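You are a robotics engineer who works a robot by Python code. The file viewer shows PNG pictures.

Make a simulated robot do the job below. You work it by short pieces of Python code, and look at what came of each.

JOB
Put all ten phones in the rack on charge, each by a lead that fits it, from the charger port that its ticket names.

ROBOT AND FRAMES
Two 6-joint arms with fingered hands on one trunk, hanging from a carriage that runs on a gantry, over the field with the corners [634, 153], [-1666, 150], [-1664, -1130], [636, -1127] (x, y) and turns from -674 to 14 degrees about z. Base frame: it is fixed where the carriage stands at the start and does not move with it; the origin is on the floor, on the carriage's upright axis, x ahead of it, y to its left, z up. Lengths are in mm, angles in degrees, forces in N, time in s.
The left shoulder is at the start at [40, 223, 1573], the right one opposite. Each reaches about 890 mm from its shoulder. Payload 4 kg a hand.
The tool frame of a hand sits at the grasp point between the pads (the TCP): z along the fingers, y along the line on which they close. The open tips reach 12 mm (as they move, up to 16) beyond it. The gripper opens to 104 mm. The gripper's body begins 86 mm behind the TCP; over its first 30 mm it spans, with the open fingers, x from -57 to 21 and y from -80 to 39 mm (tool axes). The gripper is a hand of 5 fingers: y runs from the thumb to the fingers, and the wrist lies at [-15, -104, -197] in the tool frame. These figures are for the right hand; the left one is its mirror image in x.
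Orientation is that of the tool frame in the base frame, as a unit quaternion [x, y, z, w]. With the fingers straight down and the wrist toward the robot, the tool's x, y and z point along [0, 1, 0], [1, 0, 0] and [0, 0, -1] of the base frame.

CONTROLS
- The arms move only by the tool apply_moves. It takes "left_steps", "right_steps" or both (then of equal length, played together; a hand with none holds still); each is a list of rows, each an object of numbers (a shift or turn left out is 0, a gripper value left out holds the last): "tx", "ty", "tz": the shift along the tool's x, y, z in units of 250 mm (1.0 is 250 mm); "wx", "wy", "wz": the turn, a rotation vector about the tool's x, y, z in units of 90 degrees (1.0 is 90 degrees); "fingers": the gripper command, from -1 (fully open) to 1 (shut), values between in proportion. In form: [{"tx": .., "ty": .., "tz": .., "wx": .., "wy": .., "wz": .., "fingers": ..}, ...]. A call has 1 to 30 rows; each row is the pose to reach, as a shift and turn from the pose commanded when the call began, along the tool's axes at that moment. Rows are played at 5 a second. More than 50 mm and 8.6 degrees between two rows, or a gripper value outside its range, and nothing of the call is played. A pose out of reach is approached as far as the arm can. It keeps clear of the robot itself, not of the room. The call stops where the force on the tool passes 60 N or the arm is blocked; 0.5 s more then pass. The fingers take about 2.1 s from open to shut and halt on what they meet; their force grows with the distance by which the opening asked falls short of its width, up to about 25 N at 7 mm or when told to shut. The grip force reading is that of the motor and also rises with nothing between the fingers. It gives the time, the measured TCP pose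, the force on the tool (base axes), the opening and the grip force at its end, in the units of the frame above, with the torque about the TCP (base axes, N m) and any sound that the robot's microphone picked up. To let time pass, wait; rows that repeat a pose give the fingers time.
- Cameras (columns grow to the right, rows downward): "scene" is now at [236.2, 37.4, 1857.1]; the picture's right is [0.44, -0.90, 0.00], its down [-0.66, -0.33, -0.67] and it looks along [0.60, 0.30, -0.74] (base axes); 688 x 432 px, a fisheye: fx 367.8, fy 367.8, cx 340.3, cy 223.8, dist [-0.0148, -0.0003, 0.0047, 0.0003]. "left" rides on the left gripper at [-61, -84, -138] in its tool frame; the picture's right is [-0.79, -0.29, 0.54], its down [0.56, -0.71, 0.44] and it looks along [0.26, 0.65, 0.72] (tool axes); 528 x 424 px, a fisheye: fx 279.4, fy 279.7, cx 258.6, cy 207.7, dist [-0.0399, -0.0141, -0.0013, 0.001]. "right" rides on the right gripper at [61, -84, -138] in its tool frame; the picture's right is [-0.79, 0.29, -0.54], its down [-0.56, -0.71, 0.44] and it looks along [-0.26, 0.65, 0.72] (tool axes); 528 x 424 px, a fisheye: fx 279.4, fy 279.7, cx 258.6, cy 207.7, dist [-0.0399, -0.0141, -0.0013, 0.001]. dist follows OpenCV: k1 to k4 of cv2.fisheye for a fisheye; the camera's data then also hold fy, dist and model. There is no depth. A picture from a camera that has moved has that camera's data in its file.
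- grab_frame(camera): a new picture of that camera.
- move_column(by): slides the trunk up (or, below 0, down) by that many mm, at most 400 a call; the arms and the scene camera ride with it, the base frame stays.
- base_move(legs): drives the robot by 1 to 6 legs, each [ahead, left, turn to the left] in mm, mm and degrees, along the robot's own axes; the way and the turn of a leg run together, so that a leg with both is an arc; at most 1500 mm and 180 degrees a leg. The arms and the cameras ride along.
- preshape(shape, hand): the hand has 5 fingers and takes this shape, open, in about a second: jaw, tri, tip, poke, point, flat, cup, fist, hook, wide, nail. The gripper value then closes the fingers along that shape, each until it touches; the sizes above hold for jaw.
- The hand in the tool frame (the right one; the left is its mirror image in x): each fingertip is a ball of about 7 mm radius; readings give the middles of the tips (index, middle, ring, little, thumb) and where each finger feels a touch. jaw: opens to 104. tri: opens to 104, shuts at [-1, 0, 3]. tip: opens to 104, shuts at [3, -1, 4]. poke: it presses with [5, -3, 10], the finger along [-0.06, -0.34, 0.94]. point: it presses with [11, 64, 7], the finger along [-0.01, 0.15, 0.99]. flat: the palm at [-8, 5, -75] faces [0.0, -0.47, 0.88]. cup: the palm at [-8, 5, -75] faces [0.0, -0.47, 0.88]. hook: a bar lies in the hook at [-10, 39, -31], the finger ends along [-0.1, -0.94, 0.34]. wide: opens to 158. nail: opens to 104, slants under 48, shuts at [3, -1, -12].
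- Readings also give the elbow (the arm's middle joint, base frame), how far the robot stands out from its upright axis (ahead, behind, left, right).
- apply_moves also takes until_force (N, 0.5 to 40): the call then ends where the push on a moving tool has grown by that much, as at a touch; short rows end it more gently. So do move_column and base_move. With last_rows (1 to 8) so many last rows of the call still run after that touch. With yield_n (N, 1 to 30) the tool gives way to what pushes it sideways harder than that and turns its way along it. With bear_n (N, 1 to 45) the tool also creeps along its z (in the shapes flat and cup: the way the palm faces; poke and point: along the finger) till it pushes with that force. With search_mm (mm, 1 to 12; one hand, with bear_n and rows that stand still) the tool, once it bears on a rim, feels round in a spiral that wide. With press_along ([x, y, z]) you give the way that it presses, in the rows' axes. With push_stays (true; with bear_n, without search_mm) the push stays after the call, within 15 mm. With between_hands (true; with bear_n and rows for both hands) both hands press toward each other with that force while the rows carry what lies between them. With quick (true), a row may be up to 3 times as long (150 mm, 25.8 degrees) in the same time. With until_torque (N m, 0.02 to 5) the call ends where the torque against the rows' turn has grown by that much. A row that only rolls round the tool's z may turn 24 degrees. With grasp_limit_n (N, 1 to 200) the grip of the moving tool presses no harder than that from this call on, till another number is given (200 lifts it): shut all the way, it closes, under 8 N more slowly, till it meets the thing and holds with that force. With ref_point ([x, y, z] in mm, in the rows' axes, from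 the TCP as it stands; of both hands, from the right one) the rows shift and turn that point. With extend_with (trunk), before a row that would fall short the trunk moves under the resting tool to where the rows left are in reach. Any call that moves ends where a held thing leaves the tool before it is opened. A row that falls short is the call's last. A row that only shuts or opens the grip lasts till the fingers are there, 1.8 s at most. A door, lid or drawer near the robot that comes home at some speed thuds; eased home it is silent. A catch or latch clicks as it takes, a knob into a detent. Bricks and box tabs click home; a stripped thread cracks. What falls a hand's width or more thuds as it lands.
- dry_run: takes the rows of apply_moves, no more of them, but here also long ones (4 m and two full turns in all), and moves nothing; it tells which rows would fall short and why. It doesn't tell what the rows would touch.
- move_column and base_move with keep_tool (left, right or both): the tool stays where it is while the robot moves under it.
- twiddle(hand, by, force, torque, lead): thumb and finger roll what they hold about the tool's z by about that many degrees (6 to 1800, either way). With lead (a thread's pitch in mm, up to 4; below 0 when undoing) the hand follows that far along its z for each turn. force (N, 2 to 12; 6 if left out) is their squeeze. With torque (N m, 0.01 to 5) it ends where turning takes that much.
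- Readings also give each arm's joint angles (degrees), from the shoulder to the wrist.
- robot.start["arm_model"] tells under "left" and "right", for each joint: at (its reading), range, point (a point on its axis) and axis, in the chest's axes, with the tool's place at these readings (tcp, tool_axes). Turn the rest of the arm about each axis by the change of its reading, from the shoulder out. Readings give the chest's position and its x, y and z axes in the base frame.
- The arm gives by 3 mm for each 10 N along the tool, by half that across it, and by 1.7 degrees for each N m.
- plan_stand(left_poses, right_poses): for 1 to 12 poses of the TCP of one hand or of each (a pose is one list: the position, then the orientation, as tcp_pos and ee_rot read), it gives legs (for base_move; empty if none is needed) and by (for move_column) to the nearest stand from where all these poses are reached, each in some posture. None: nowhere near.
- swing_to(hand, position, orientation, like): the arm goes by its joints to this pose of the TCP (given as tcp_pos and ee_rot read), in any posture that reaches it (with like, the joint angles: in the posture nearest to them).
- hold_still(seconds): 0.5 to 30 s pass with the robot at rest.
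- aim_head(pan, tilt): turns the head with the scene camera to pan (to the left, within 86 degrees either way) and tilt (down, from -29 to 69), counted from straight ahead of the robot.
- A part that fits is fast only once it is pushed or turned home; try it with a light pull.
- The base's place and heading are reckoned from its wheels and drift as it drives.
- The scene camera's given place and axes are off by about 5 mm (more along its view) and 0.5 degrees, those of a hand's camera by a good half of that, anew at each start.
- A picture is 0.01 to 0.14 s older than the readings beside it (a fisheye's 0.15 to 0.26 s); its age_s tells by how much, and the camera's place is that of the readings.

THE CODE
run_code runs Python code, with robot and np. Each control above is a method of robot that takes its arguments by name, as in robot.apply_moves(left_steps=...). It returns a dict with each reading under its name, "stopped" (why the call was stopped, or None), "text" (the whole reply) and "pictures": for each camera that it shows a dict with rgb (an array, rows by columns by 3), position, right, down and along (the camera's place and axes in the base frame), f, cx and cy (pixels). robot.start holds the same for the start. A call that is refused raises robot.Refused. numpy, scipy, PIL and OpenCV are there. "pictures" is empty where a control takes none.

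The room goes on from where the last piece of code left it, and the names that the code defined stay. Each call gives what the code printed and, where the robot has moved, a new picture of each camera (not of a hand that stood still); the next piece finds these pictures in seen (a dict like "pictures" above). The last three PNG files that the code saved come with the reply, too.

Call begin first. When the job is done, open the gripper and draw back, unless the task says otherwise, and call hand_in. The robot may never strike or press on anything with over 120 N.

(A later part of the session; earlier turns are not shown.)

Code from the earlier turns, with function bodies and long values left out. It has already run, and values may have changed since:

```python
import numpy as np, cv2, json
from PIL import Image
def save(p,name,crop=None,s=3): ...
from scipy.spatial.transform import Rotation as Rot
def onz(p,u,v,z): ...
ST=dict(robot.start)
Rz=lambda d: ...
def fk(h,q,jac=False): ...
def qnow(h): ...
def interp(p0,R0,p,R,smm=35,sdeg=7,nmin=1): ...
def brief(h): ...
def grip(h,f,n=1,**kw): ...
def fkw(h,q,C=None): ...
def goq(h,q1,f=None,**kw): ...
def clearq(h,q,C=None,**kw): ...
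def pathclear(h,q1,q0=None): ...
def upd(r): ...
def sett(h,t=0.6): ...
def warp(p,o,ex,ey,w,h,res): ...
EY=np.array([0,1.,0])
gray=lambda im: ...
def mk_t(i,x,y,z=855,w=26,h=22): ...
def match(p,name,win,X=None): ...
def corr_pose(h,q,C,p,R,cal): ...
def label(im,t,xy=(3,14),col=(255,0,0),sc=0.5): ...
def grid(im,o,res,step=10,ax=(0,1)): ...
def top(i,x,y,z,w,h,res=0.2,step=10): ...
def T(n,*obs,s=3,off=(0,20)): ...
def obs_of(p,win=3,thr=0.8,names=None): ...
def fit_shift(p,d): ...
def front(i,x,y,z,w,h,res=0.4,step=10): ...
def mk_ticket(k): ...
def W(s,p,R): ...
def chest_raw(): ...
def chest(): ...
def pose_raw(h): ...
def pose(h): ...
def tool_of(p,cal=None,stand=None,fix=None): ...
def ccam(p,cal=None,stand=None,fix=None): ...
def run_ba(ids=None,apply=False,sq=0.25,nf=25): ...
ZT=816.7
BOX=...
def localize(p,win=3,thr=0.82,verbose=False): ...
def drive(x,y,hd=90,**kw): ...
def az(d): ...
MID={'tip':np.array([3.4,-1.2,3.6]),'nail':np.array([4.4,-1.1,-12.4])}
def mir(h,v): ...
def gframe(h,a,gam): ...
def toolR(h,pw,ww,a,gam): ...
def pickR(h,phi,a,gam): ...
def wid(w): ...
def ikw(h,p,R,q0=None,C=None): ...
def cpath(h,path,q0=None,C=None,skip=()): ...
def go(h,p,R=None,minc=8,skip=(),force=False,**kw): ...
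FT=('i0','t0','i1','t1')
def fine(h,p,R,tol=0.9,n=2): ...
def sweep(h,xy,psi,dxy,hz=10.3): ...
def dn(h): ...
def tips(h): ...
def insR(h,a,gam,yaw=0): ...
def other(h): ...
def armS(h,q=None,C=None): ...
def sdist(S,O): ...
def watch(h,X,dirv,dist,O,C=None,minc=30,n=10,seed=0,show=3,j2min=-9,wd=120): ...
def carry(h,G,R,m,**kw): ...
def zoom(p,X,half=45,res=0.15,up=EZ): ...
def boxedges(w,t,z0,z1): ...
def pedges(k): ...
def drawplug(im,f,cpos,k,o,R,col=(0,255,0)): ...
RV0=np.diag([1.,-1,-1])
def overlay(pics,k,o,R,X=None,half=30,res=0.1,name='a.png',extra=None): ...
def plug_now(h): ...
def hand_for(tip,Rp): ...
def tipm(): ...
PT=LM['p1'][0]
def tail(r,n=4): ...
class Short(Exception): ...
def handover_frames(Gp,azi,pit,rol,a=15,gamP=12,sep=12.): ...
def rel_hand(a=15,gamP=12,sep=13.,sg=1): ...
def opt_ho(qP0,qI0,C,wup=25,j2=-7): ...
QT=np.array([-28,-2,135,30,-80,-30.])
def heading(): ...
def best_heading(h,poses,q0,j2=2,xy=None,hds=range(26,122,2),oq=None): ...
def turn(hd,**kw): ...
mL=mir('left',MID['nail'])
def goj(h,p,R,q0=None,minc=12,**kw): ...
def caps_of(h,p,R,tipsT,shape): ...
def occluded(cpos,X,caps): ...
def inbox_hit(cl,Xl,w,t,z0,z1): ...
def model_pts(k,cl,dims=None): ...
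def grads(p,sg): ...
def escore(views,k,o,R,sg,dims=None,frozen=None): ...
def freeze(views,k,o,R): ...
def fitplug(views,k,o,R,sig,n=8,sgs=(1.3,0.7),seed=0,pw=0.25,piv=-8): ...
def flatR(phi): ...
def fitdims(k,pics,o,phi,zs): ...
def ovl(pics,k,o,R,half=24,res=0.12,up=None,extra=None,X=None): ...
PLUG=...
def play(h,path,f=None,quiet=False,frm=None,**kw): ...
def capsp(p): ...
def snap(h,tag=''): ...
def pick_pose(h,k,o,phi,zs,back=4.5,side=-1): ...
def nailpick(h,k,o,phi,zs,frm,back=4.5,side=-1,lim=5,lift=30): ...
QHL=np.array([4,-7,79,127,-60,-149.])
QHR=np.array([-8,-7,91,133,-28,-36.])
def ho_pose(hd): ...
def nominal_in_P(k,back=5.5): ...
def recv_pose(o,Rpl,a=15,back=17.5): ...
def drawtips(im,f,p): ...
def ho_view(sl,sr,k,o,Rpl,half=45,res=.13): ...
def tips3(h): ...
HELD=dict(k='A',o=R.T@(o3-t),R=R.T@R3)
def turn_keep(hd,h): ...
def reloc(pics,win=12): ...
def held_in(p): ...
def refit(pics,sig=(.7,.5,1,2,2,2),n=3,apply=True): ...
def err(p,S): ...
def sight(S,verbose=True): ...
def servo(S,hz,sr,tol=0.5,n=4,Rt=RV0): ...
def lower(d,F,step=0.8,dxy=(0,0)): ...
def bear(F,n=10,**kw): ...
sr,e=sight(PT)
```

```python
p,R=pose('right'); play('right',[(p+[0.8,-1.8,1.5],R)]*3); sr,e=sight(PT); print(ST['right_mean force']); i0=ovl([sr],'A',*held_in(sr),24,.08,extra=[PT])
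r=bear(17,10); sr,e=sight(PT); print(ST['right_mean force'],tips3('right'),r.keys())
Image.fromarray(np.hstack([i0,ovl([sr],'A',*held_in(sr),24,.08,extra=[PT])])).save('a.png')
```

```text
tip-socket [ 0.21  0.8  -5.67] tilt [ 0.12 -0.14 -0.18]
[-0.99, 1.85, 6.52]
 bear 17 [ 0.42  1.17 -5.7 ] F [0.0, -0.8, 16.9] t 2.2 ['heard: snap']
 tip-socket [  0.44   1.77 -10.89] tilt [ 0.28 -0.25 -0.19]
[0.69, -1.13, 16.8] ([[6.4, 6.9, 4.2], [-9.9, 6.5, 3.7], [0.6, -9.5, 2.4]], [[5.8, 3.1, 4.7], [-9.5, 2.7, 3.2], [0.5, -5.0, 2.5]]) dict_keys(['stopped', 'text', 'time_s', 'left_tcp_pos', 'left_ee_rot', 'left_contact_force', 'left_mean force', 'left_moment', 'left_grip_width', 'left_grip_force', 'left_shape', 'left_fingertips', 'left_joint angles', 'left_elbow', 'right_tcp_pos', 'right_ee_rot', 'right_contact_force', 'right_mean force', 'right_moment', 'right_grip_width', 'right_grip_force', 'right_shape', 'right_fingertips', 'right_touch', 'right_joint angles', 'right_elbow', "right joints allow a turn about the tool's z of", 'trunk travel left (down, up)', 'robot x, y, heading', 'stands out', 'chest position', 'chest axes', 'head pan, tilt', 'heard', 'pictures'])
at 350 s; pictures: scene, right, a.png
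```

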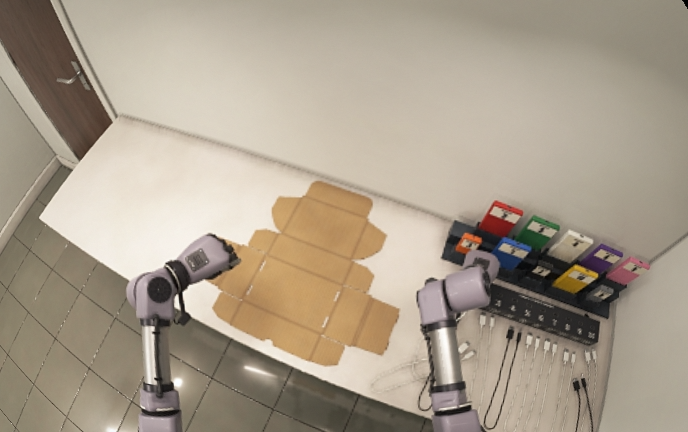

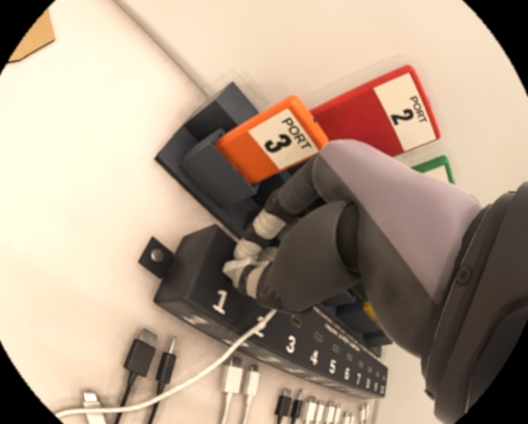

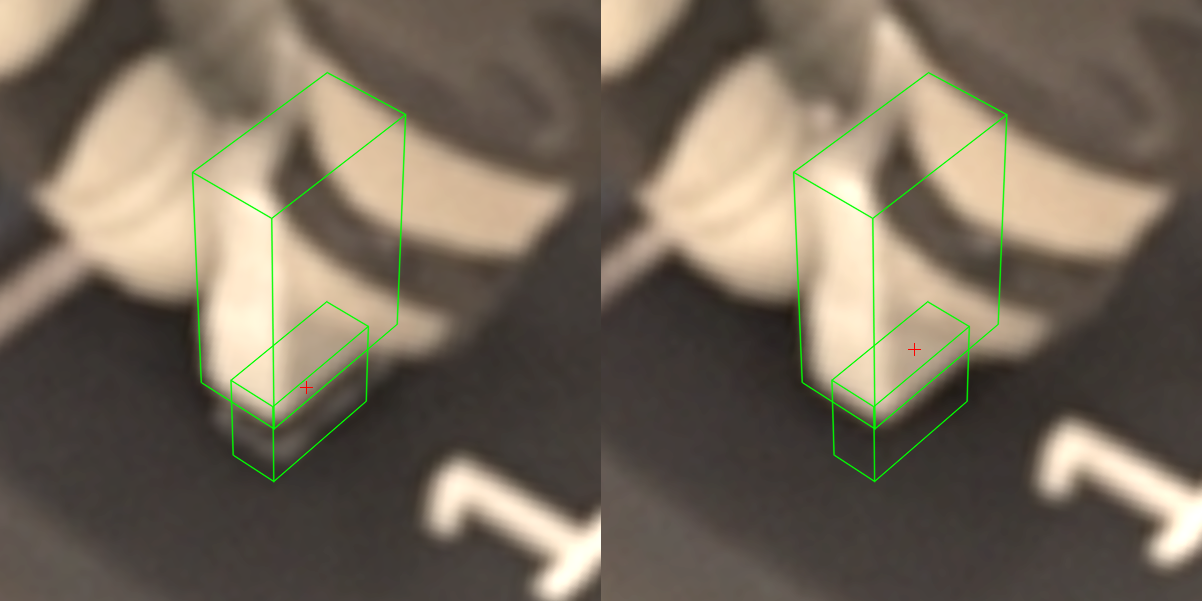

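```python
def pulltest(S,F=4):
    p,R=pose('right'); play('right',[(p+[0,0,z],R) for z in(2,4.0)]+[(p+[0,0,4.0],R)],quiet=True); sett('right',.5); f0=ST['right_mean force']
    return f0
print(pulltest(PT))
p,R=pose('right'); r=play('right',interp(p,R,p+[0,0,4],R,smm=.5),until_force=4); sr,e=sight(PT); print(ST['right_mean force'],r.get('heard'))
i0=ovl([sr],'A',*held_in(sr),24,.08,extra=[PT]); Image.fromarray(i0).save('a.png')
```

```text
[0.47, 1.52, 8.57]
 tip-socket [ 0.7   0.43 -9.88] tilt [ 0.01 -0.13 -0.21]
[0.15, 3.22, 2.54] None
at 354 s; pictures: scene, a.png
```

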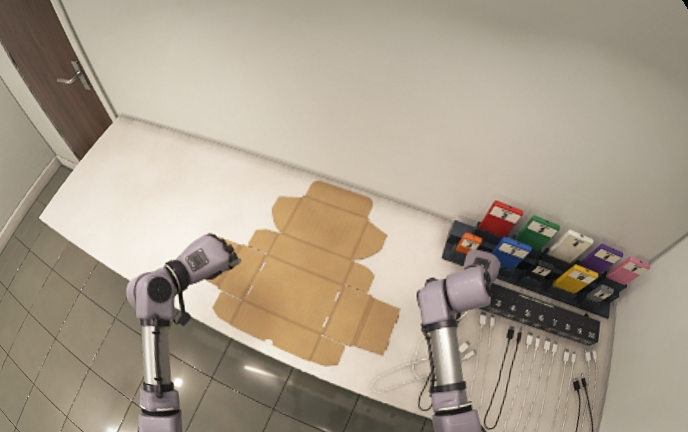

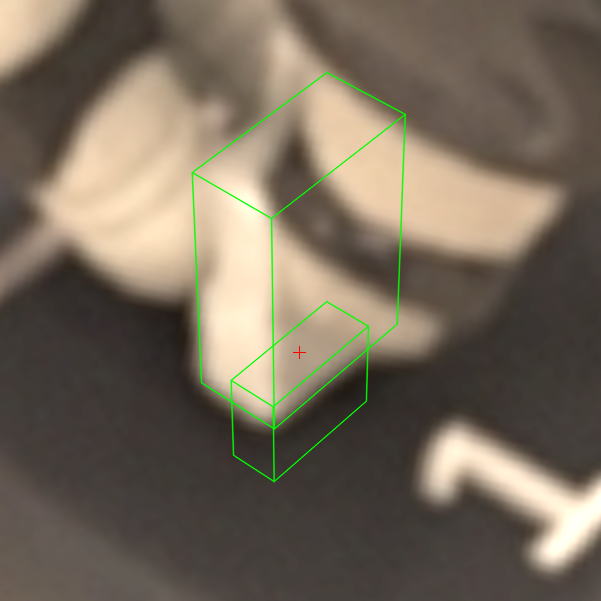

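```python
def nudge(h,d,n=2,**kw):
    p,R=pose(h); return play(h,[(p+np.array(d,float),R)]*n,quiet=True,**kw)
r=nudge('right',[0,0.8,3.2]); sr,e=sight(PT); print(ST['right_mean force'],r.get('heard')); i0=ovl([sr],'A',*held_in(sr),24,.08,extra=[PT])
nudge('right',[0,0,-2.5]); 
r=grip('right',wid(20),3); p,R=pose('right'); play('right',[(p+[-.25*z,0,z],R) for z in(6,14,24,36,50)]); print(ST['right_touch'],ST['right_contact_force'])
sett('right',.5); s=snap('right'); localize(s,3,verbose=True)
Image.fromarray(np.hstack([i0,ovl([s],'A',PT,RV0,24,.08,extra=[PT],X=PT+[0,0,10])])).save('a.png')
```

```text
tip-socket [ 0.85 -0.01 -9.3 ] tilt [-0.2  -0.13 -0.25]
[-0.33, 3.45, -4.29] None
None [0.0, 0.9, 0.6]
loc 73 right 5 [ 0.63  0.46 -1.36 -0.04 -0.06  0.17] 0.72
at 359 s; pictures: scene, right, a.png
```

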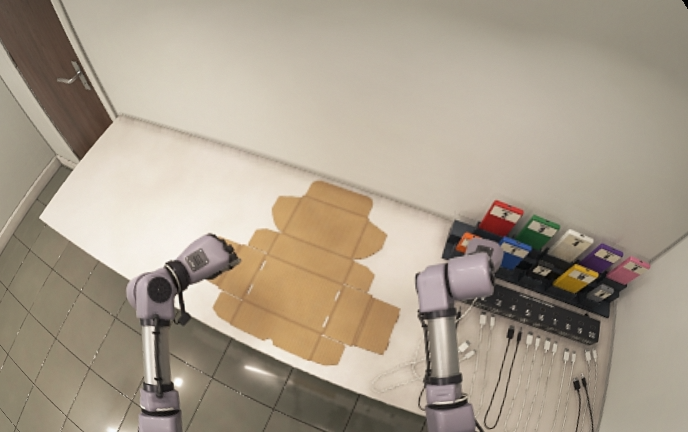

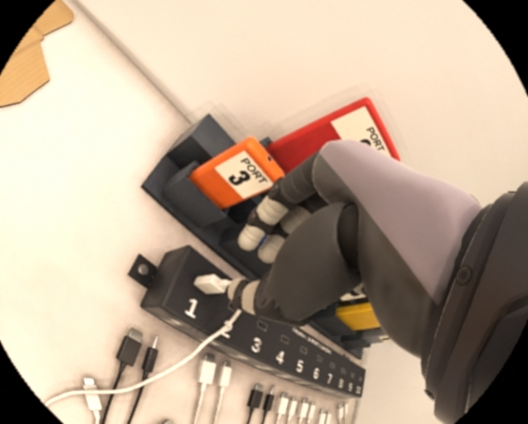

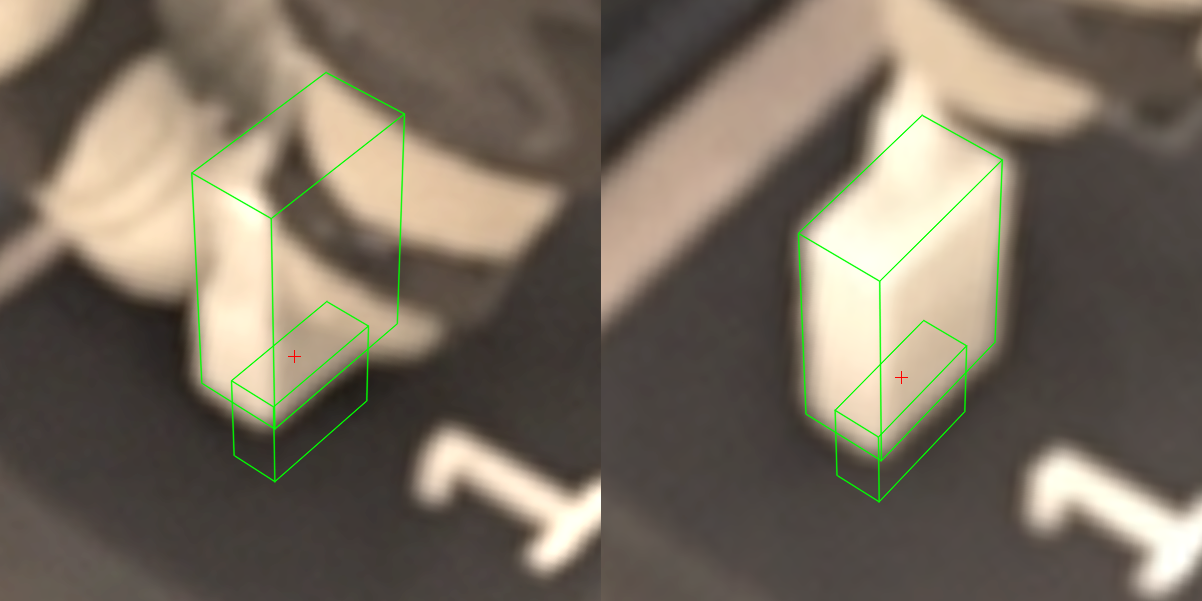

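```python
def add_plug(name,S):
    BOX[name]=[[S[0]-8,S[1]-4,S[2]],[S[0]+8,S[1]+4,S[2]+34]]
add_plug('A1',PT)
def tuck_right():
    p,R=pose('right'); Rc=chest()[1]
    go('right',np.r_[p[0]+15,min(p[1],300),max(p[2],965)],R); 
    if pathclear('right',QT)[0]<25: raise Exception(str(pathclear('right',QT)))
    goq('right',QT)
p,R=pose('right'); go('right',p+[15,-40,15],R); go('right',np.array([600,290,975.]),R); print(pathclear('right',QT)); goq('right',QT)
QSL=np.array([3,2,108,20,-78,-50.]); print(fk('left',QSL)[0],pathclear('left',QSL)); goq('left',QSL)
upd(robot.preshape(shape='nail',hand='left')); grip('left',wid(24),2)
Pp,Rp=pick_pose('left','C',np.array([476,245.]),88,ZT); b=best_heading('left',[(Pp,Rp),(Pp+[0,0,50],Rp)],[10,0,80,0,-60,-50],j2=0,oq=QT); print(b)
turn(b[1]); goj('left',Pp+[0,0,55],Rp,b[2]); sett('left',.5); s=snap('left'); reloc([s])
Image.fromarray(top(s,500,220,ZT+6.7,200,200,0.22)).save('a.png')
```

```text
(75, 'table', 'i0')
[ 483.8   239.36 -475.77] (76, 'table', 'i0')
(np.float64(4.000000000000002), 60, array([ -2.,   0., 107.,  28., -80., -48.]))
drive None [ 427.93 -219.54 1382.6 ] 61.3
RELOC FAILED
at 375 s; pictures: scene, right, left, a.png
```

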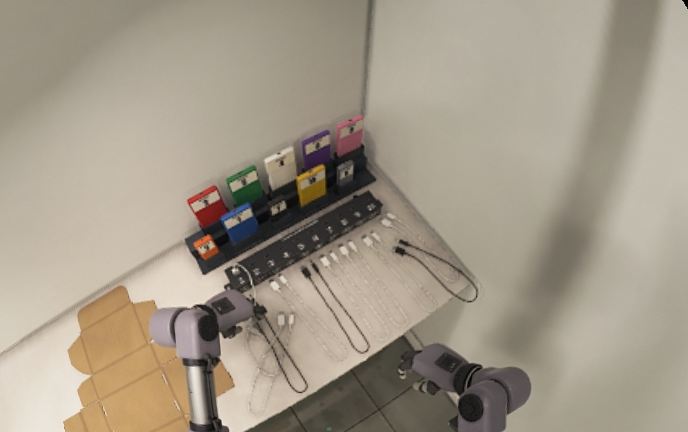

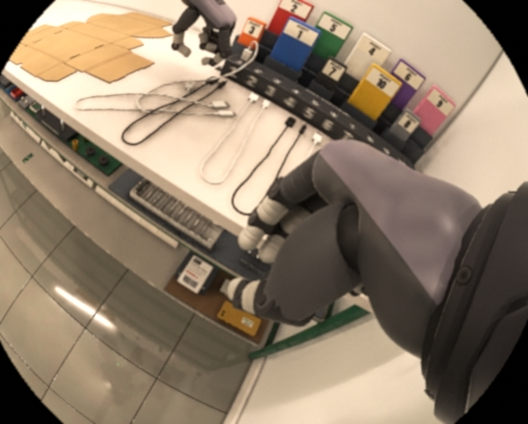

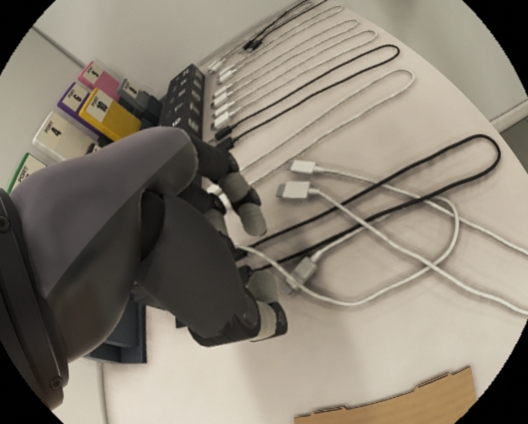

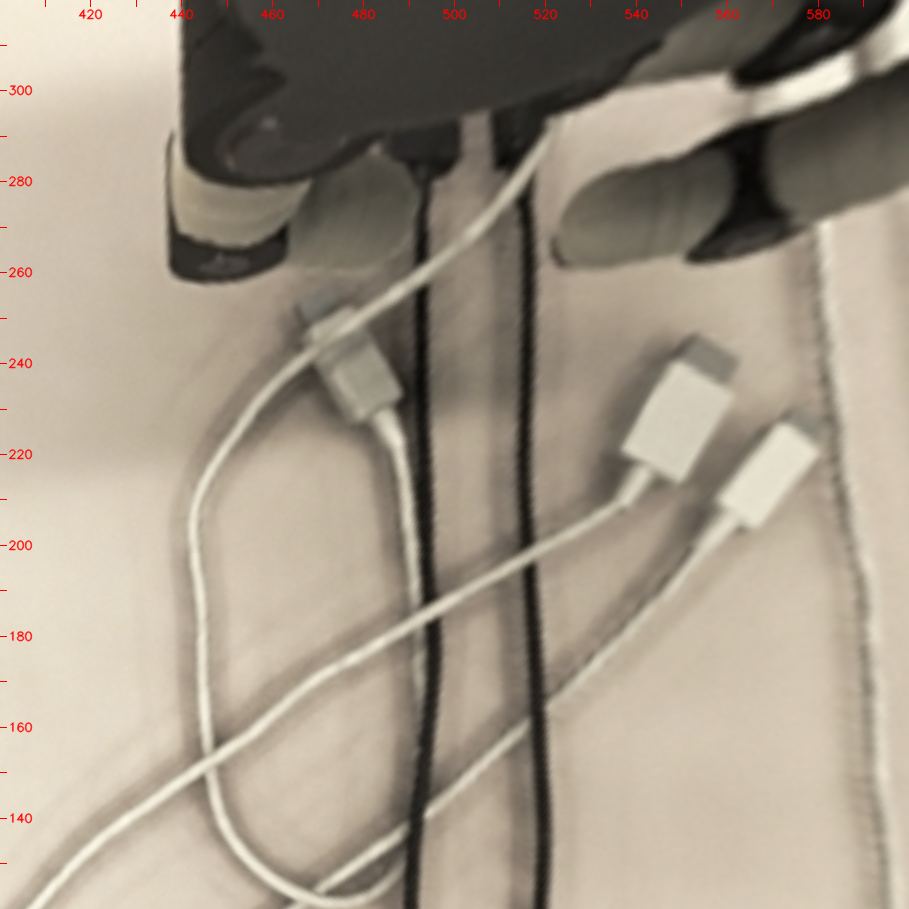

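```python
s2=snap('right'); reloc([s,s2])
def fit_flat(p,k,xy,phi,zs=ZT+.6,sig=(2,0,2,0,5,0),n=4):
    "xy: middle of the body's top face"
    o=np.r_[xy,zs+PLUG[k]['body'][1]/2]+az(phi)*PLUG[k]['body'][2]/2
    o2,R2,v,sc=fitplug([(ccam(p),capsp(p))],k,o,flatR(phi),sig,n=n,piv=-11); ph=np.degrees(np.arctan2(R2[1,2],R2[0,2]))%360
    print(' flat',k,o2,round(ph,1),v[[0,2,4]],np.array(sc)); return o2,ph,R2
o,phi,R2=fit_flat(s,'C',onz(ccam(s),303,271,ZT+7)[:2],118)
Image.fromarray(ovl([s],'C',o,R2,35,.12,up=EY)).save('a.png')
Pp,Rp=pick_pose('left','C',o,phi,ZT,16); print(cpath('left',interp(*pose('left'),Pp,Rp),skip=FT))
```

```text
RELOC FAILED
 flat C [473.13 250.48 820.65] 118.9 [-1.78  2.43  0.89] [64.1 64.1 64.1 36. ]
{'E': np.float64(0.0), 'j2': -10, 'mg': 13, 'cl': (18, 'table', 'm'), 'q': array([ -7., -10., 100.,   5., -58., -25.])}
at 375 s; pictures: a.png
```

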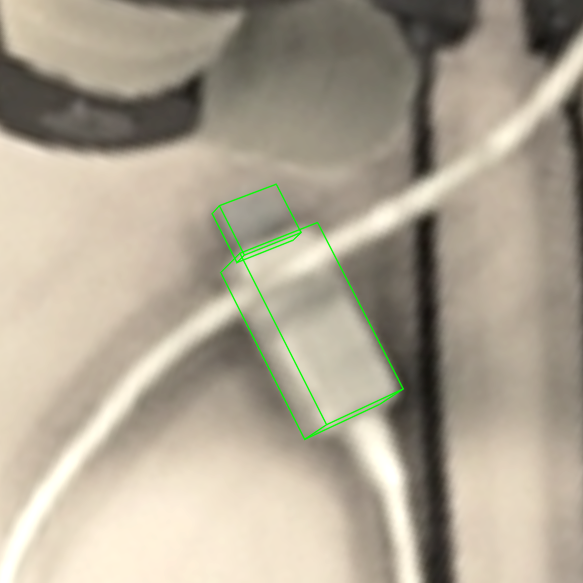

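```python
grip('left',wid(20),2)
Ph,Rh=pick_pose('left','C',o,phi,ZT,16); play('left',interp(*tool_of(s),Ph+[0,0,28],Rh,smm=20),frm=tool_of(s)); sett('left',.5); s=snap('left')
o,phi,R2=fit_flat(s,'C',(o-az(phi)*11.25)[:2],phi,n=2)
ss=nailpick('left','C',o,phi,ZT,tool_of(s),back=16,lift=4)
p,R=pose('left'); play('left',interp(p,R,p-az(phi)*22+[-4,0,0],R,smm=6)); p,R=pose('left'); play('left',[(p+[0,0,z],R) for z in(8,16,26,36)]); s4=snap('left'); print(brief('left'),tips('left'))
save(np.hstack([i['rgb'][190:330,205:345] for i in ss[:2]+(s4,)]),'a.png',None,3.8)
```

```text
flat C [471.86 249.76 820.65] 121.1 [ 1.03 -0.    2.26] [47.2 47.2]
 down [0.6  1.07 1.3 ] True None
 shut 9.2 4.9 ([[-6.9, 8.8, -12.8], [-1.5, -13.0, -12.7]], [[-3.2, 4.0, -8.2], [-2.8, -7.9, -11.0]]) []
 lift 8.6 4.8 ([[-6.7, 9.4, -12.0], [-1.5, -13.0, -12.7]], [[-3.1, 3.7, -8.0], [-3.5, -8.4, -9.4]])
Traceback (most recent call last):
  File "code77", line 6, in <module>
    p,R=pose('left'); play('left',interp(p,R,p-az(phi)*22+[-4,0,0],R,smm=6)); p,R=pose('left'); play('left',[(p+[0,0,z],R) for z in(8,16,26,36)]); s4=snap('left'); print(brief('left'),tips('left'))
                      ~~~~^^^^^^^^^^^^^^^^^^^^^^^^^^^^^^^^^^^^^^^^^^^^^^^^^^
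  File "code58", line 9, in play
    if any('out of reach' in l for l in t): raise Short(str(t))
                                            ^^^^^^^^^^^^^^^^^^^
Short: ["left hand out of reach, approached as far as the arm can: row 1 (row 1: the arm would meet the robot's body; short by 5.0 mm and 0.0 degrees)"]
at 384 s; pictures: scene, left
```

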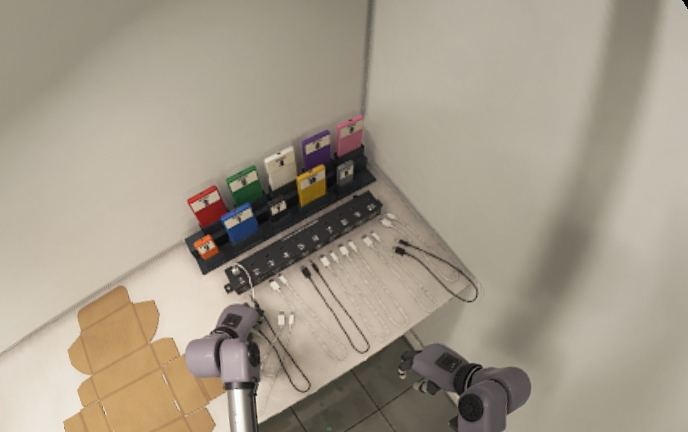

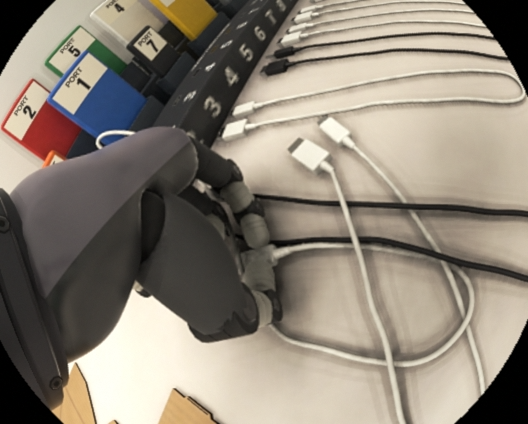

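```python
print(brief('left'))
p,R=pose('left'); G=p+R@mL
carry('left',G+[-3,-6,0],Rz(-15)@R,mL); carry('left',G+[-6,-24,2],Rz(-30)@R,mL); carry('left',G+[-8,-26,36],Rz(-30)@R,mL)
s4=snap('left'); print(brief('left'),tips('left'))
save(np.hstack([i['rgb'][190:330,205:345] for i in ss[:2]+(s4,)]),'a.png',None,3.8)
```

```text
left: p=[478.36 239.17 815.01] F=[-0.6, -0.1, -1.2] w=8.6 gf=5.4 q=[ -7.6 -11.4 100.4   2.3 -57.5 -22.7] stop=None
left: p=[472.93 214.23 850.24] F=[0.5, 0.5, -0.1] w=8.5 gf=5.2 q=[ -6.6  -4.9 109.4  23.  -77.4 -48.5] stop=None ([[-6.7, 9.4, -12.0], [-1.5, -13.0, -12.7]], [[-4.2, 3.9, -8.9], [-2.3, -6.9, -10.0]])
at 387 s; pictures: scene, left, a.png
```

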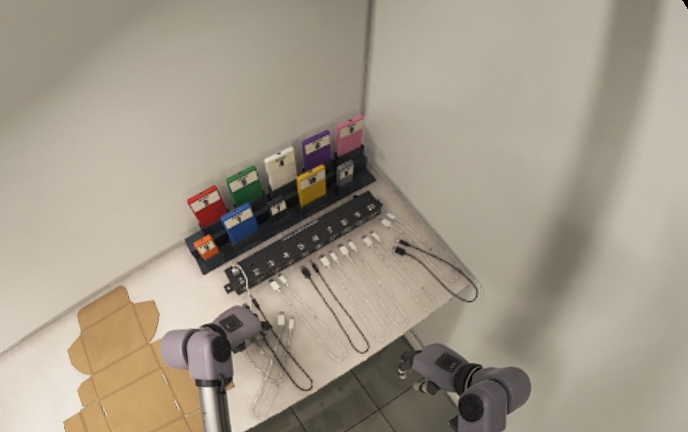

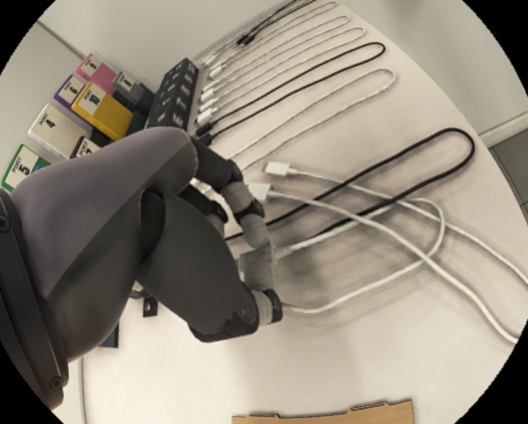

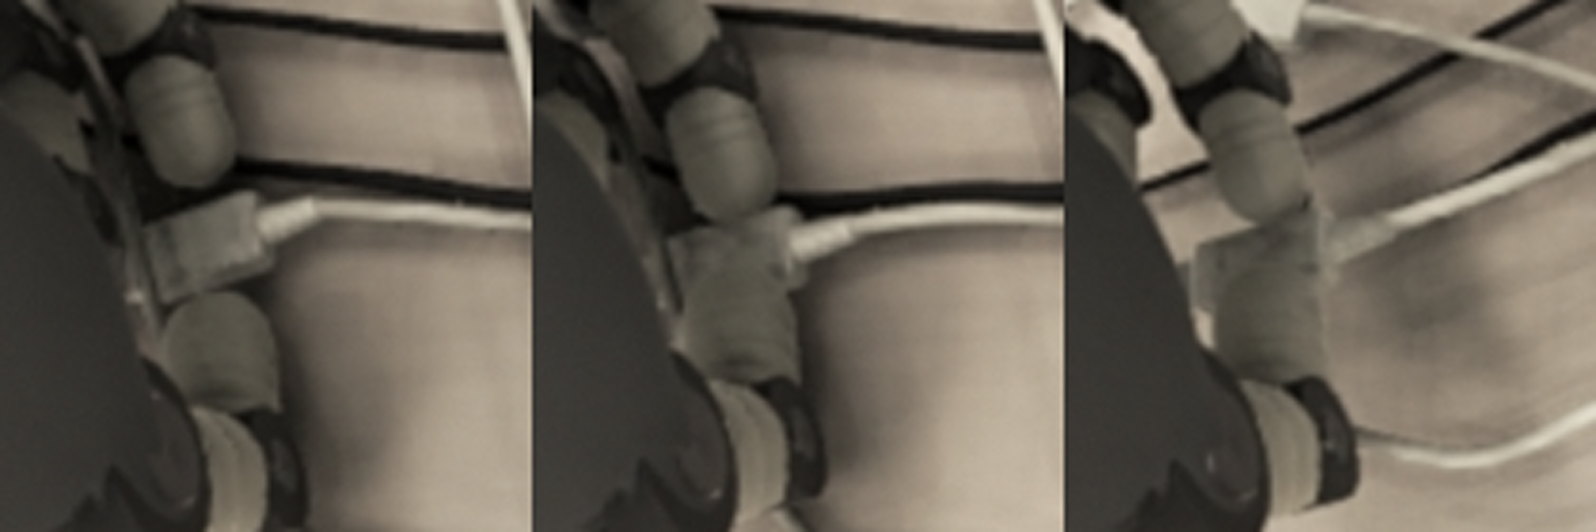

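```python
def setdown(h,xy,R,w=22,zs=ZT):
    m=mir(h,MID['nail']); carry(h,np.r_[xy,zs+30],R,m); carry(h,np.r_[xy,zs+13],R,m,minc=0)
    p,R=pose(h); play(h,interp(p,R,p+[0,0,-9],R,smm=1.5),until_force=1.5,quiet=True); grip(h,wid(w),3)
    p,R=pose(h); play(h,[(p+[0,0,z],R) for z in(6,16,32)]); sett(h,.5); return snap(h)
R=pose('left')[1]; carry('left',[410,275,ZT+50],R,mL)
s=setdown('left',[405,285],R,20); print(brief('left'))
o,phi,R2=fit_flat(s,'C',[405,290],91,sig=(3,0,3,0,8,0),n=5)
Image.fromarray(np.hstack([ovl([s],'C',o,R2,36,.12,up=EY),top(s,440,230,ZT+5,180,180,.3)])).save('a.png')
```

```text
left: p=[404.94 287.62 845.43] F=[0.5, -0.2, -0.1] w=19.3 gf=0.1 q=[ -1.7  13.5 102.   40.2 -73.  -45.7] stop=None
 flat C [404.77 302.15 820.65] 96.6 [-1.05  0.96  5.61] [29.3 26.7 26.6 26.5]
at 394 s; pictures: scene, left, a.png
```

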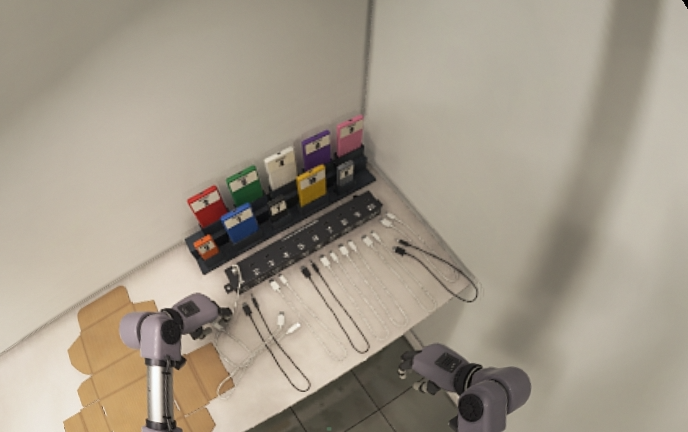

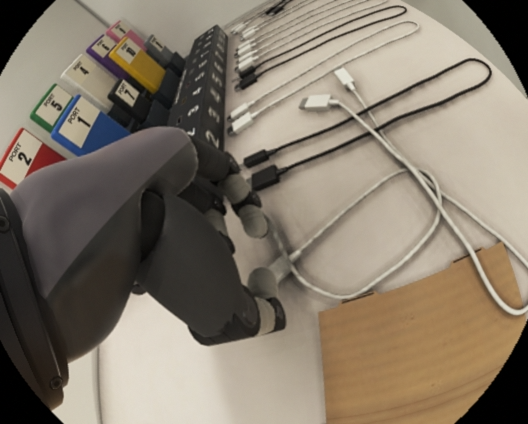

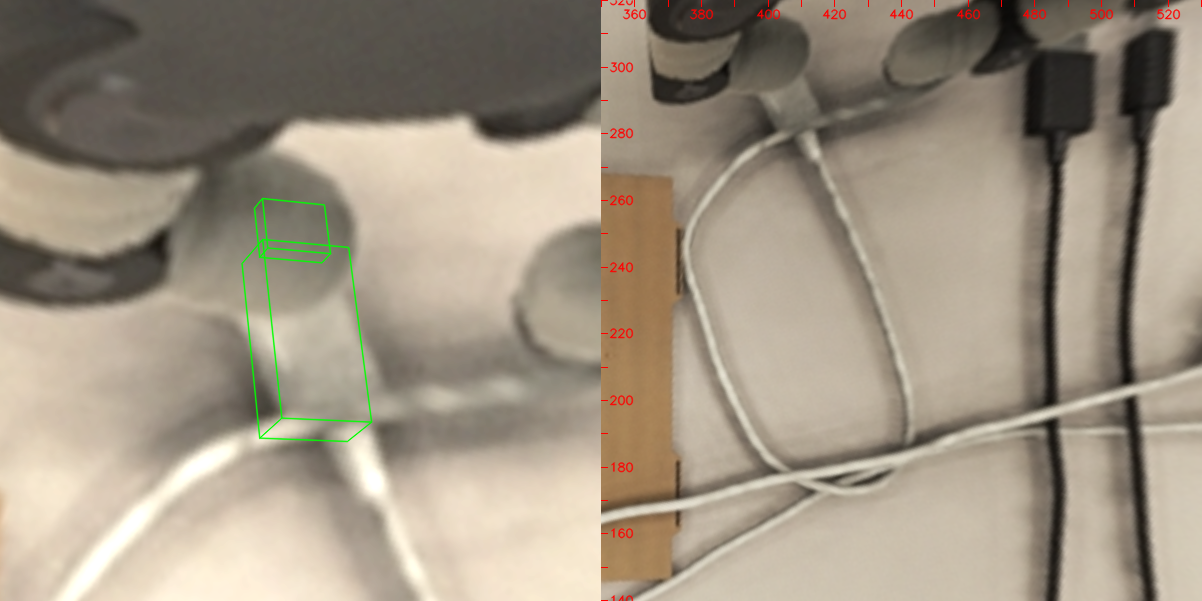

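```python
Ph,Rh=pick_pose('left','C',np.array([400,301.]),112,ZT,4.5); go('left',Ph+az(112)*22+[0,0,38],Rh); sett('left',.5); s=snap('left'); reloc([s,snap('right')])
o,phi,R2=fit_flat(s,'C',[405,291],112,sig=(3,0,3,0,8,0),n=5)
Image.fromarray(np.hstack([ovl([s],'C',o,R2,36,.12,up=EY),top(s,440,230,ZT+5,180,180,.3)])).save('a.png')
```

```text
stand [ 1.08 -1.83 -0.22] n [4] rms 0.42
 flat C [406.2  299.   820.65] 115.4 [-4.75 -4.26  3.37] [73.7 56.4 56.4 49. ]
at 399 s; pictures: scene, left, a.png
```

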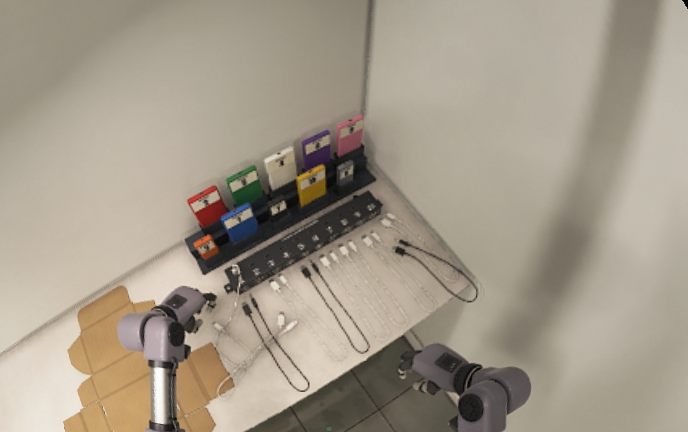

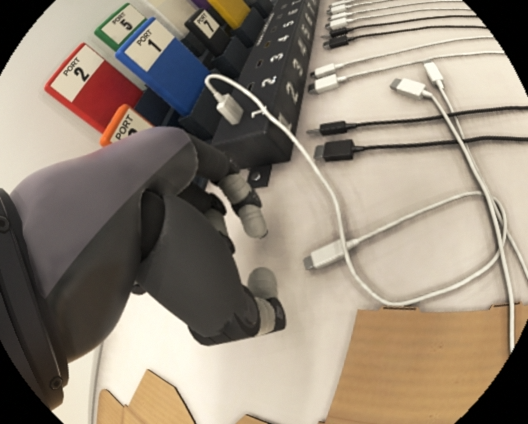

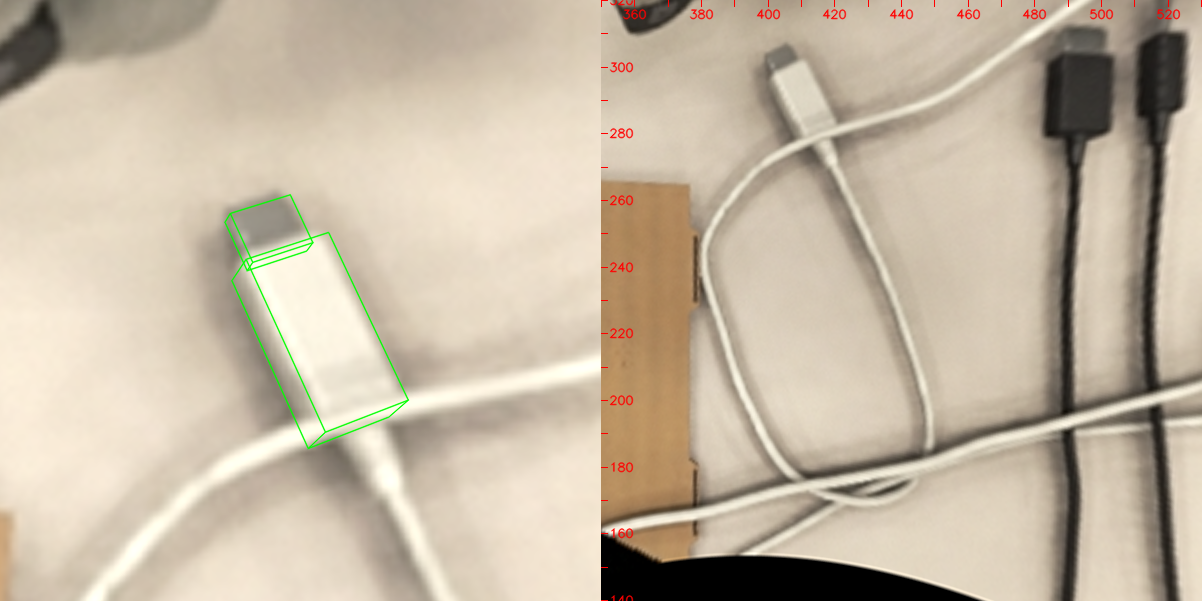

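```python
def interleave(h,qs,hd1,minc=18,dry=False):
    "arm through the joint list qs in two halves, the base turning before, between and after"
    h0=heading(); d=hd1-h0; c=chest()[0]; n=len(qs)
    if abs(d)<4: plan=[('a',0,n-1)]
    elif abs(d)<14: plan=[('a',0,n//2),('t',hd1),('a',n//2,n-1)]
    else: plan=[('t',h0+d/4),('a',0,n//2),('t',h0+d*3/4),('a',n//2,n-1),('t',hd1)]
    hd=h0; i=0; cl=(999,); tr_=[]
    for st in plan:
        seq=[(qs[i],t) for t in np.linspace(hd,st[1],4)] if st[0]=='t' else [(qs[j],hd) for j in range(st[1],st[2]+1)]
        for q,t in seq:
            C=(c,Rz(t)); cl=min(cl,clearq(h,q,C)[0],clearq(other(h),qnow(other(h)),C)[0])
        if st[0]=='t': hd=st[1]
        else: i=st[2]
        tr_.append(np.round(fkw(h,qs[i],(c,Rz(hd)))[0]).astype(int).tolist())
    dd=min(sdist(armS(h,q),armS(other(h))).min() for q in qs); print(' plan',tr_,cl,int(dd))
    if dry: return
    if cl[0]<minc or dd<15: raise Exception('interleave refused')
    for st in plan:
        if st[0]=='t': drive(c[0],c[1],st[1])
        else:
            ps=[fkw(h,q)[:2] for q in qs[st[1]:st[2]+1]]; p0,R0=pose(h); d0=p0-ps[0][0]; path=[]
            for j,(a,b) in enumerate(zip(ps,ps[1:])): path+=interp(a[0]+d0*(1-j/(len(ps)-1)),a[1],b[0]+d0*(1-(j+1)/(len(ps)-1)),b[1],35,7.5)
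            r=play(h,path)
            if r['stopped']: raise Exception(r['stopped'])
def qline(q0,q1,n=24): return [q0+(q1-q0)*t for t in np.linspace(0,1,n)]
def to_handover(hd):
    p,R=pose('left'); go('left',np.r_[p[0]-10,min(p[1],290),ZT+85],R,smm=20)
    interleave('left',qline(qnow('left'),QHL),hd); sett('left',.5); print(brief('left'),tips('left'))
    s=snap('left'); reloc([s,snap('right')]); return s
def fit_in_left(s,k,back=5.5):
    t,R=tool_of(s); on,Rn=nominal_in_P(k,back); on=on+Rn[:,0]*1.5
    o,Rpl,v,sc=fitplug([(ccam(s),capsp(s))],k,t+R@on,R@Rn,[1.5,.4,2,4,5,4],n=5,pw=.5); print(' inleft',v,np.array(sc)); return o,Rpl
ss=nailpick('left','C',o,phi,ZT,tool_of(s),back=4.5)
s=to_handover(84); o,Rpl=fit_in_left(s,'C')
Image.fromarray(np.hstack([cv2.resize(ss[2]['rgb'][190:330,205:345],(600,600),interpolation=cv2.INTER_CUBIC),ovl([s],'C',o,Rpl,30,.1)[:600]])).save('a.png')
```

```text
down [1.49 0.78 0.56] True [None, [-4.8, -12.5, -4.4]]
 shut 8.4 4.8 ([[-6.7, 9.1, -11.6], [-1.3, -14.0, -14.1]], [[-4.6, 6.4, -9.5], [-2.6, -7.7, -12.1]]) []
 lift 7.3 5.2 ([[-6.7, 9.1, -11.6], [0.2, -13.6, -12.9]], [[-5.1, 4.2, -10.7], [-0.4, -8.0, -11.4]])
 plan [[348, 287, 905], [561, 225, 898], [471, 242, 898], [565, 290, 1019], [514, 301, 1019]] (42, 'table', 't0') 158
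drive None [ 431.39 -221.09 1382.6 ] 66.9
drive None [ 431.39 -221.09 1382.6 ] 78.3
drive None [ 431.39 -221.09 1382.6 ] 84.0
left: p=[ 513.23  298.56 1021.11] F=[0.1, -0.3, -0.2] w=6.7 gf=5.0 q=[   4.2   -6.9   79.5  127.   -60.  -148.5] stop=None ([[-6.7, 9.1, -11.6], [-1.7, -13.3, -12.9]], [[-3.9, 4.6, -9.8], [-2.2, -7.8, -9.7]])
stand [0.06 0.65 0.06] n [4, 4] rms 0.53
 inleft [ 1.45 -0.16 -2.23  1.71 -4.36 -9.21] [50.5 50.1 49.2 49. ]
at 420 s; pictures: scene, right, left, a.png
```

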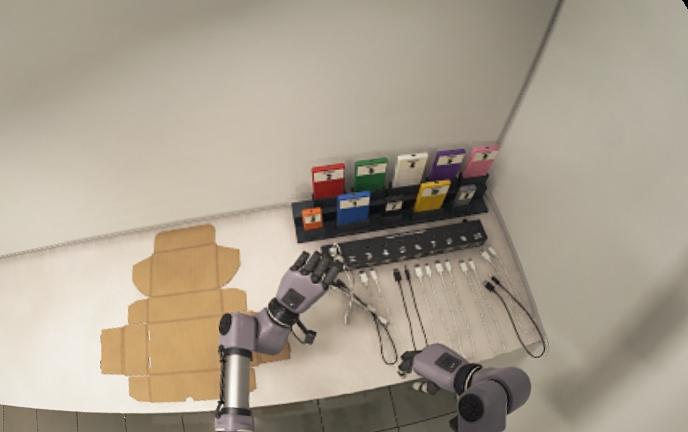

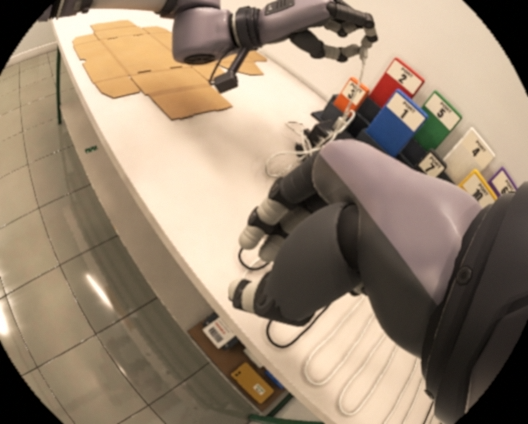

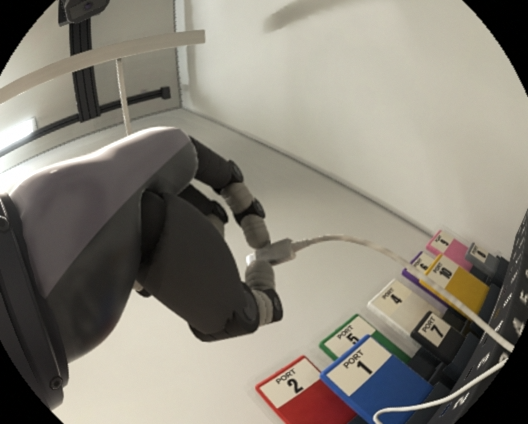

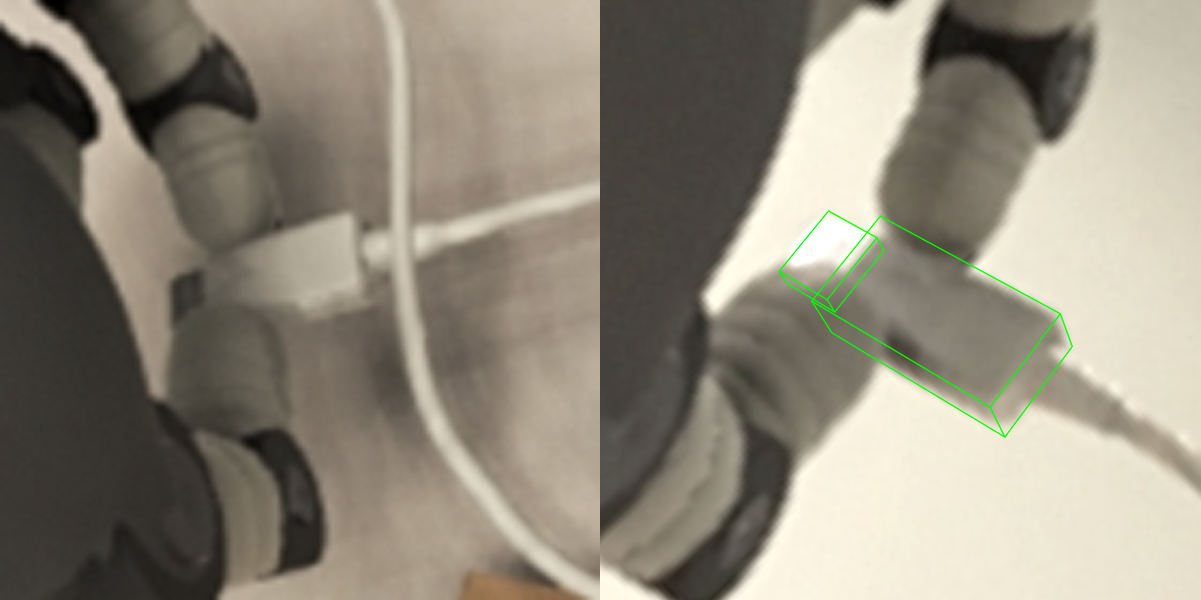

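```python
sc_=snap('scene'); sr=snap('right')
a=cv2.resize(sc_['rgb'][220:380,270:430],None,fx=5,fy=5,interpolation=cv2.INTER_CUBIC); b=cv2.resize(sr['rgb'][30:190,240:400],None,fx=5,fy=5,interpolation=cv2.INTER_CUBIC)
Image.fromarray(np.hstack([a,b])).save('a.png'); print(ST['left_mean force'])
```

```text
[-0.08, -0.17, -0.32]
at 423 s; pictures: a.png
```

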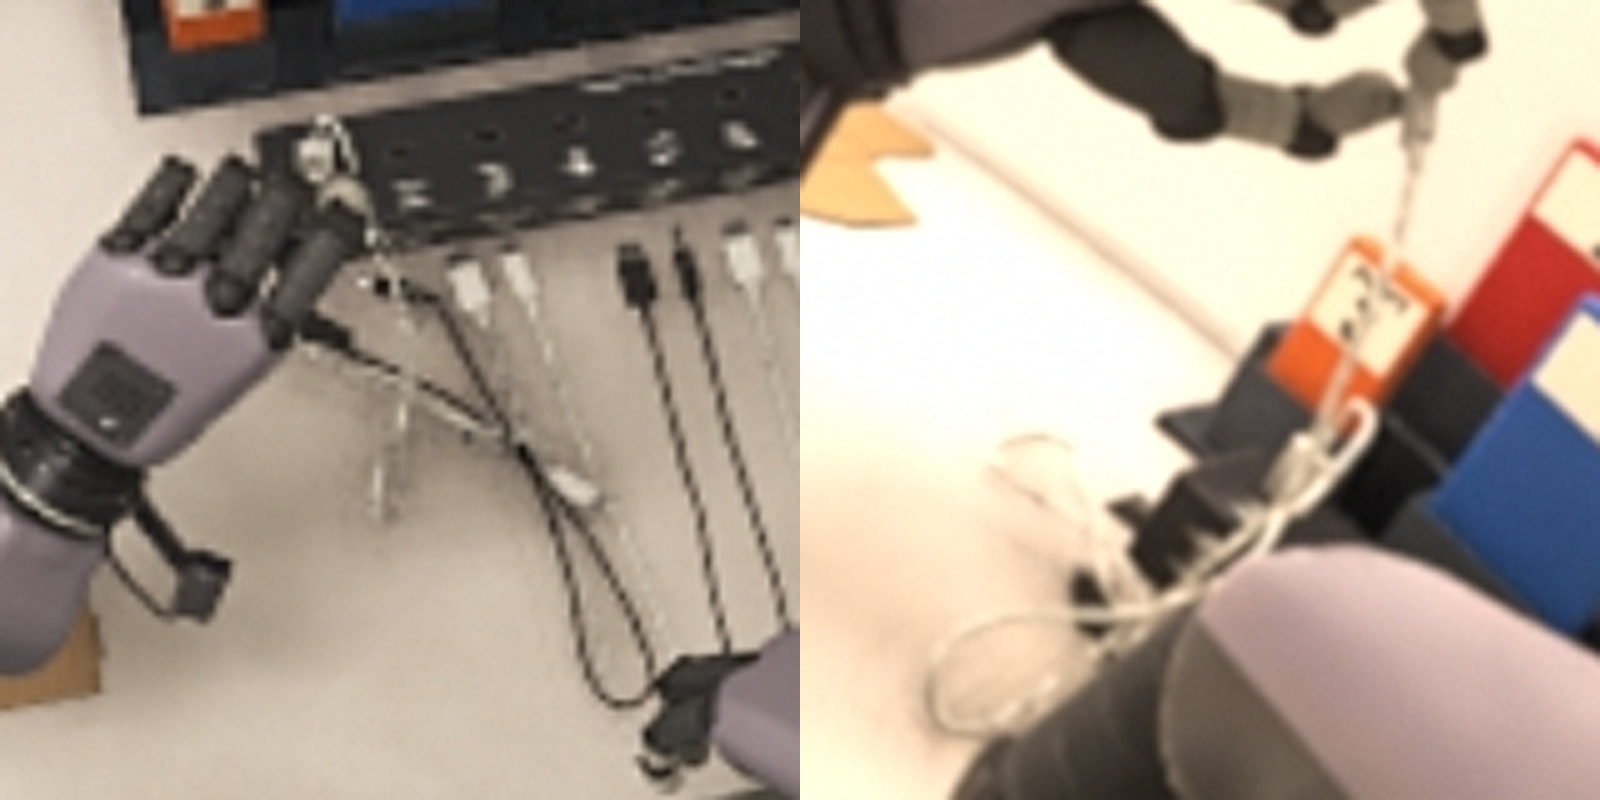

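```python
def fit_in_left(s,k,back=6.0):
    t,R=tool_of(s); on,Rn=nominal_in_P(k,back); on=on+Rn[:,0]*1.5
    o,Rpl,v,sc=fitplug([(ccam(s),capsp(s))],k,t+R@on,R@Rn,[1.5,.4,2,2.5,5,1.5],n=5,pw=.7); print(' inleft',v,np.array(sc)); return o,Rpl
def approach(o,Rpl,k,a=15,back=17.5):
    if ST['right_shape']!='tri': upd(robot.preshape(shape='tri',hand='right'))
    grip('right',wid(23),2,grasp_limit_n=8)
    pI,RI=recv_pose(o,Rpl,a,back); apr=-Rpl[:,2]*np.cos(.5)+RI[:,0]*np.sin(.5); apr/=np.linalg.norm(apr)
    q,e=ikw('right',pI+apr*80,RI,QHR); q2,e2=ikw('right',pI,RI,QHR); q1=qnow('right')
    dd=min(sdist(armS('right',q1+(q-q1)*t),armS('left')).min() for t in np.linspace(0,1,15)); pc=pathclear('right',q); print(' approach',np.round(q2),e2.round(1),pc,int(dd))
    if e>1 or e2>1 or dd<20 or pc[0]<20 or q2[1]<-11: raise Exception('approach refused')
    goq('right',q); play('right',interp(*pose('right'),pI+apr*30,RI,smm=15)); sett('right',.5)
    sl=snap('left'); sr=snap('right'); localize(sl,4); localize(sr,4); print(' fix',sl['fix'],sr['fix'])
    # the plug as the left hand now holds it
    play('right',[(pI+apr*d,RI) for d in(22,15,9,4,0,0)],frm=tool_of(sr)); sett('right',.5)
    sl=snap('left'); sr=snap('right'); localize(sl,4); localize(sr,4); print(' off',Rpl.T@(tool_of(sr)[0]-pI),ST['right_touch'],tips('left'))
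    return sl,sr
s=snap('left'); localize(s,4); o,Rpl=fit_in_left(s,'C')
sl,sr=approach(o,Rpl,'C')
Image.fromarray(ho_view(sl,sr,'C',o,Rpl,36,.12)).save('a.png')
```

```text
inleft [ 1.27 -0.17 -2.28  0.75 -3.92 -0.55] [40.5 40.2 40.2 40. ]
 approach [ -6.  -7.  84. 147. -34. -47.] 0.1 (19, 'table', 'wrist') 40
Traceback (most recent call last):
  File "code83", line 19, in <module>
    sl,sr=approach(o,Rpl,'C')
          ~~~~~~~~^^^^^^^^^^^
  File "code83", line 11, in approach
    if e>1 or e2>1 or dd<20 or pc[0]<20 or q2[1]<-11: raise Exception('approach refused')
                                                      ^^^^^^^^^^^^^^^^^^^^^^^^^^^^^^^^^^^
Exception: approach refused
at 423 s; pictures: scene
```

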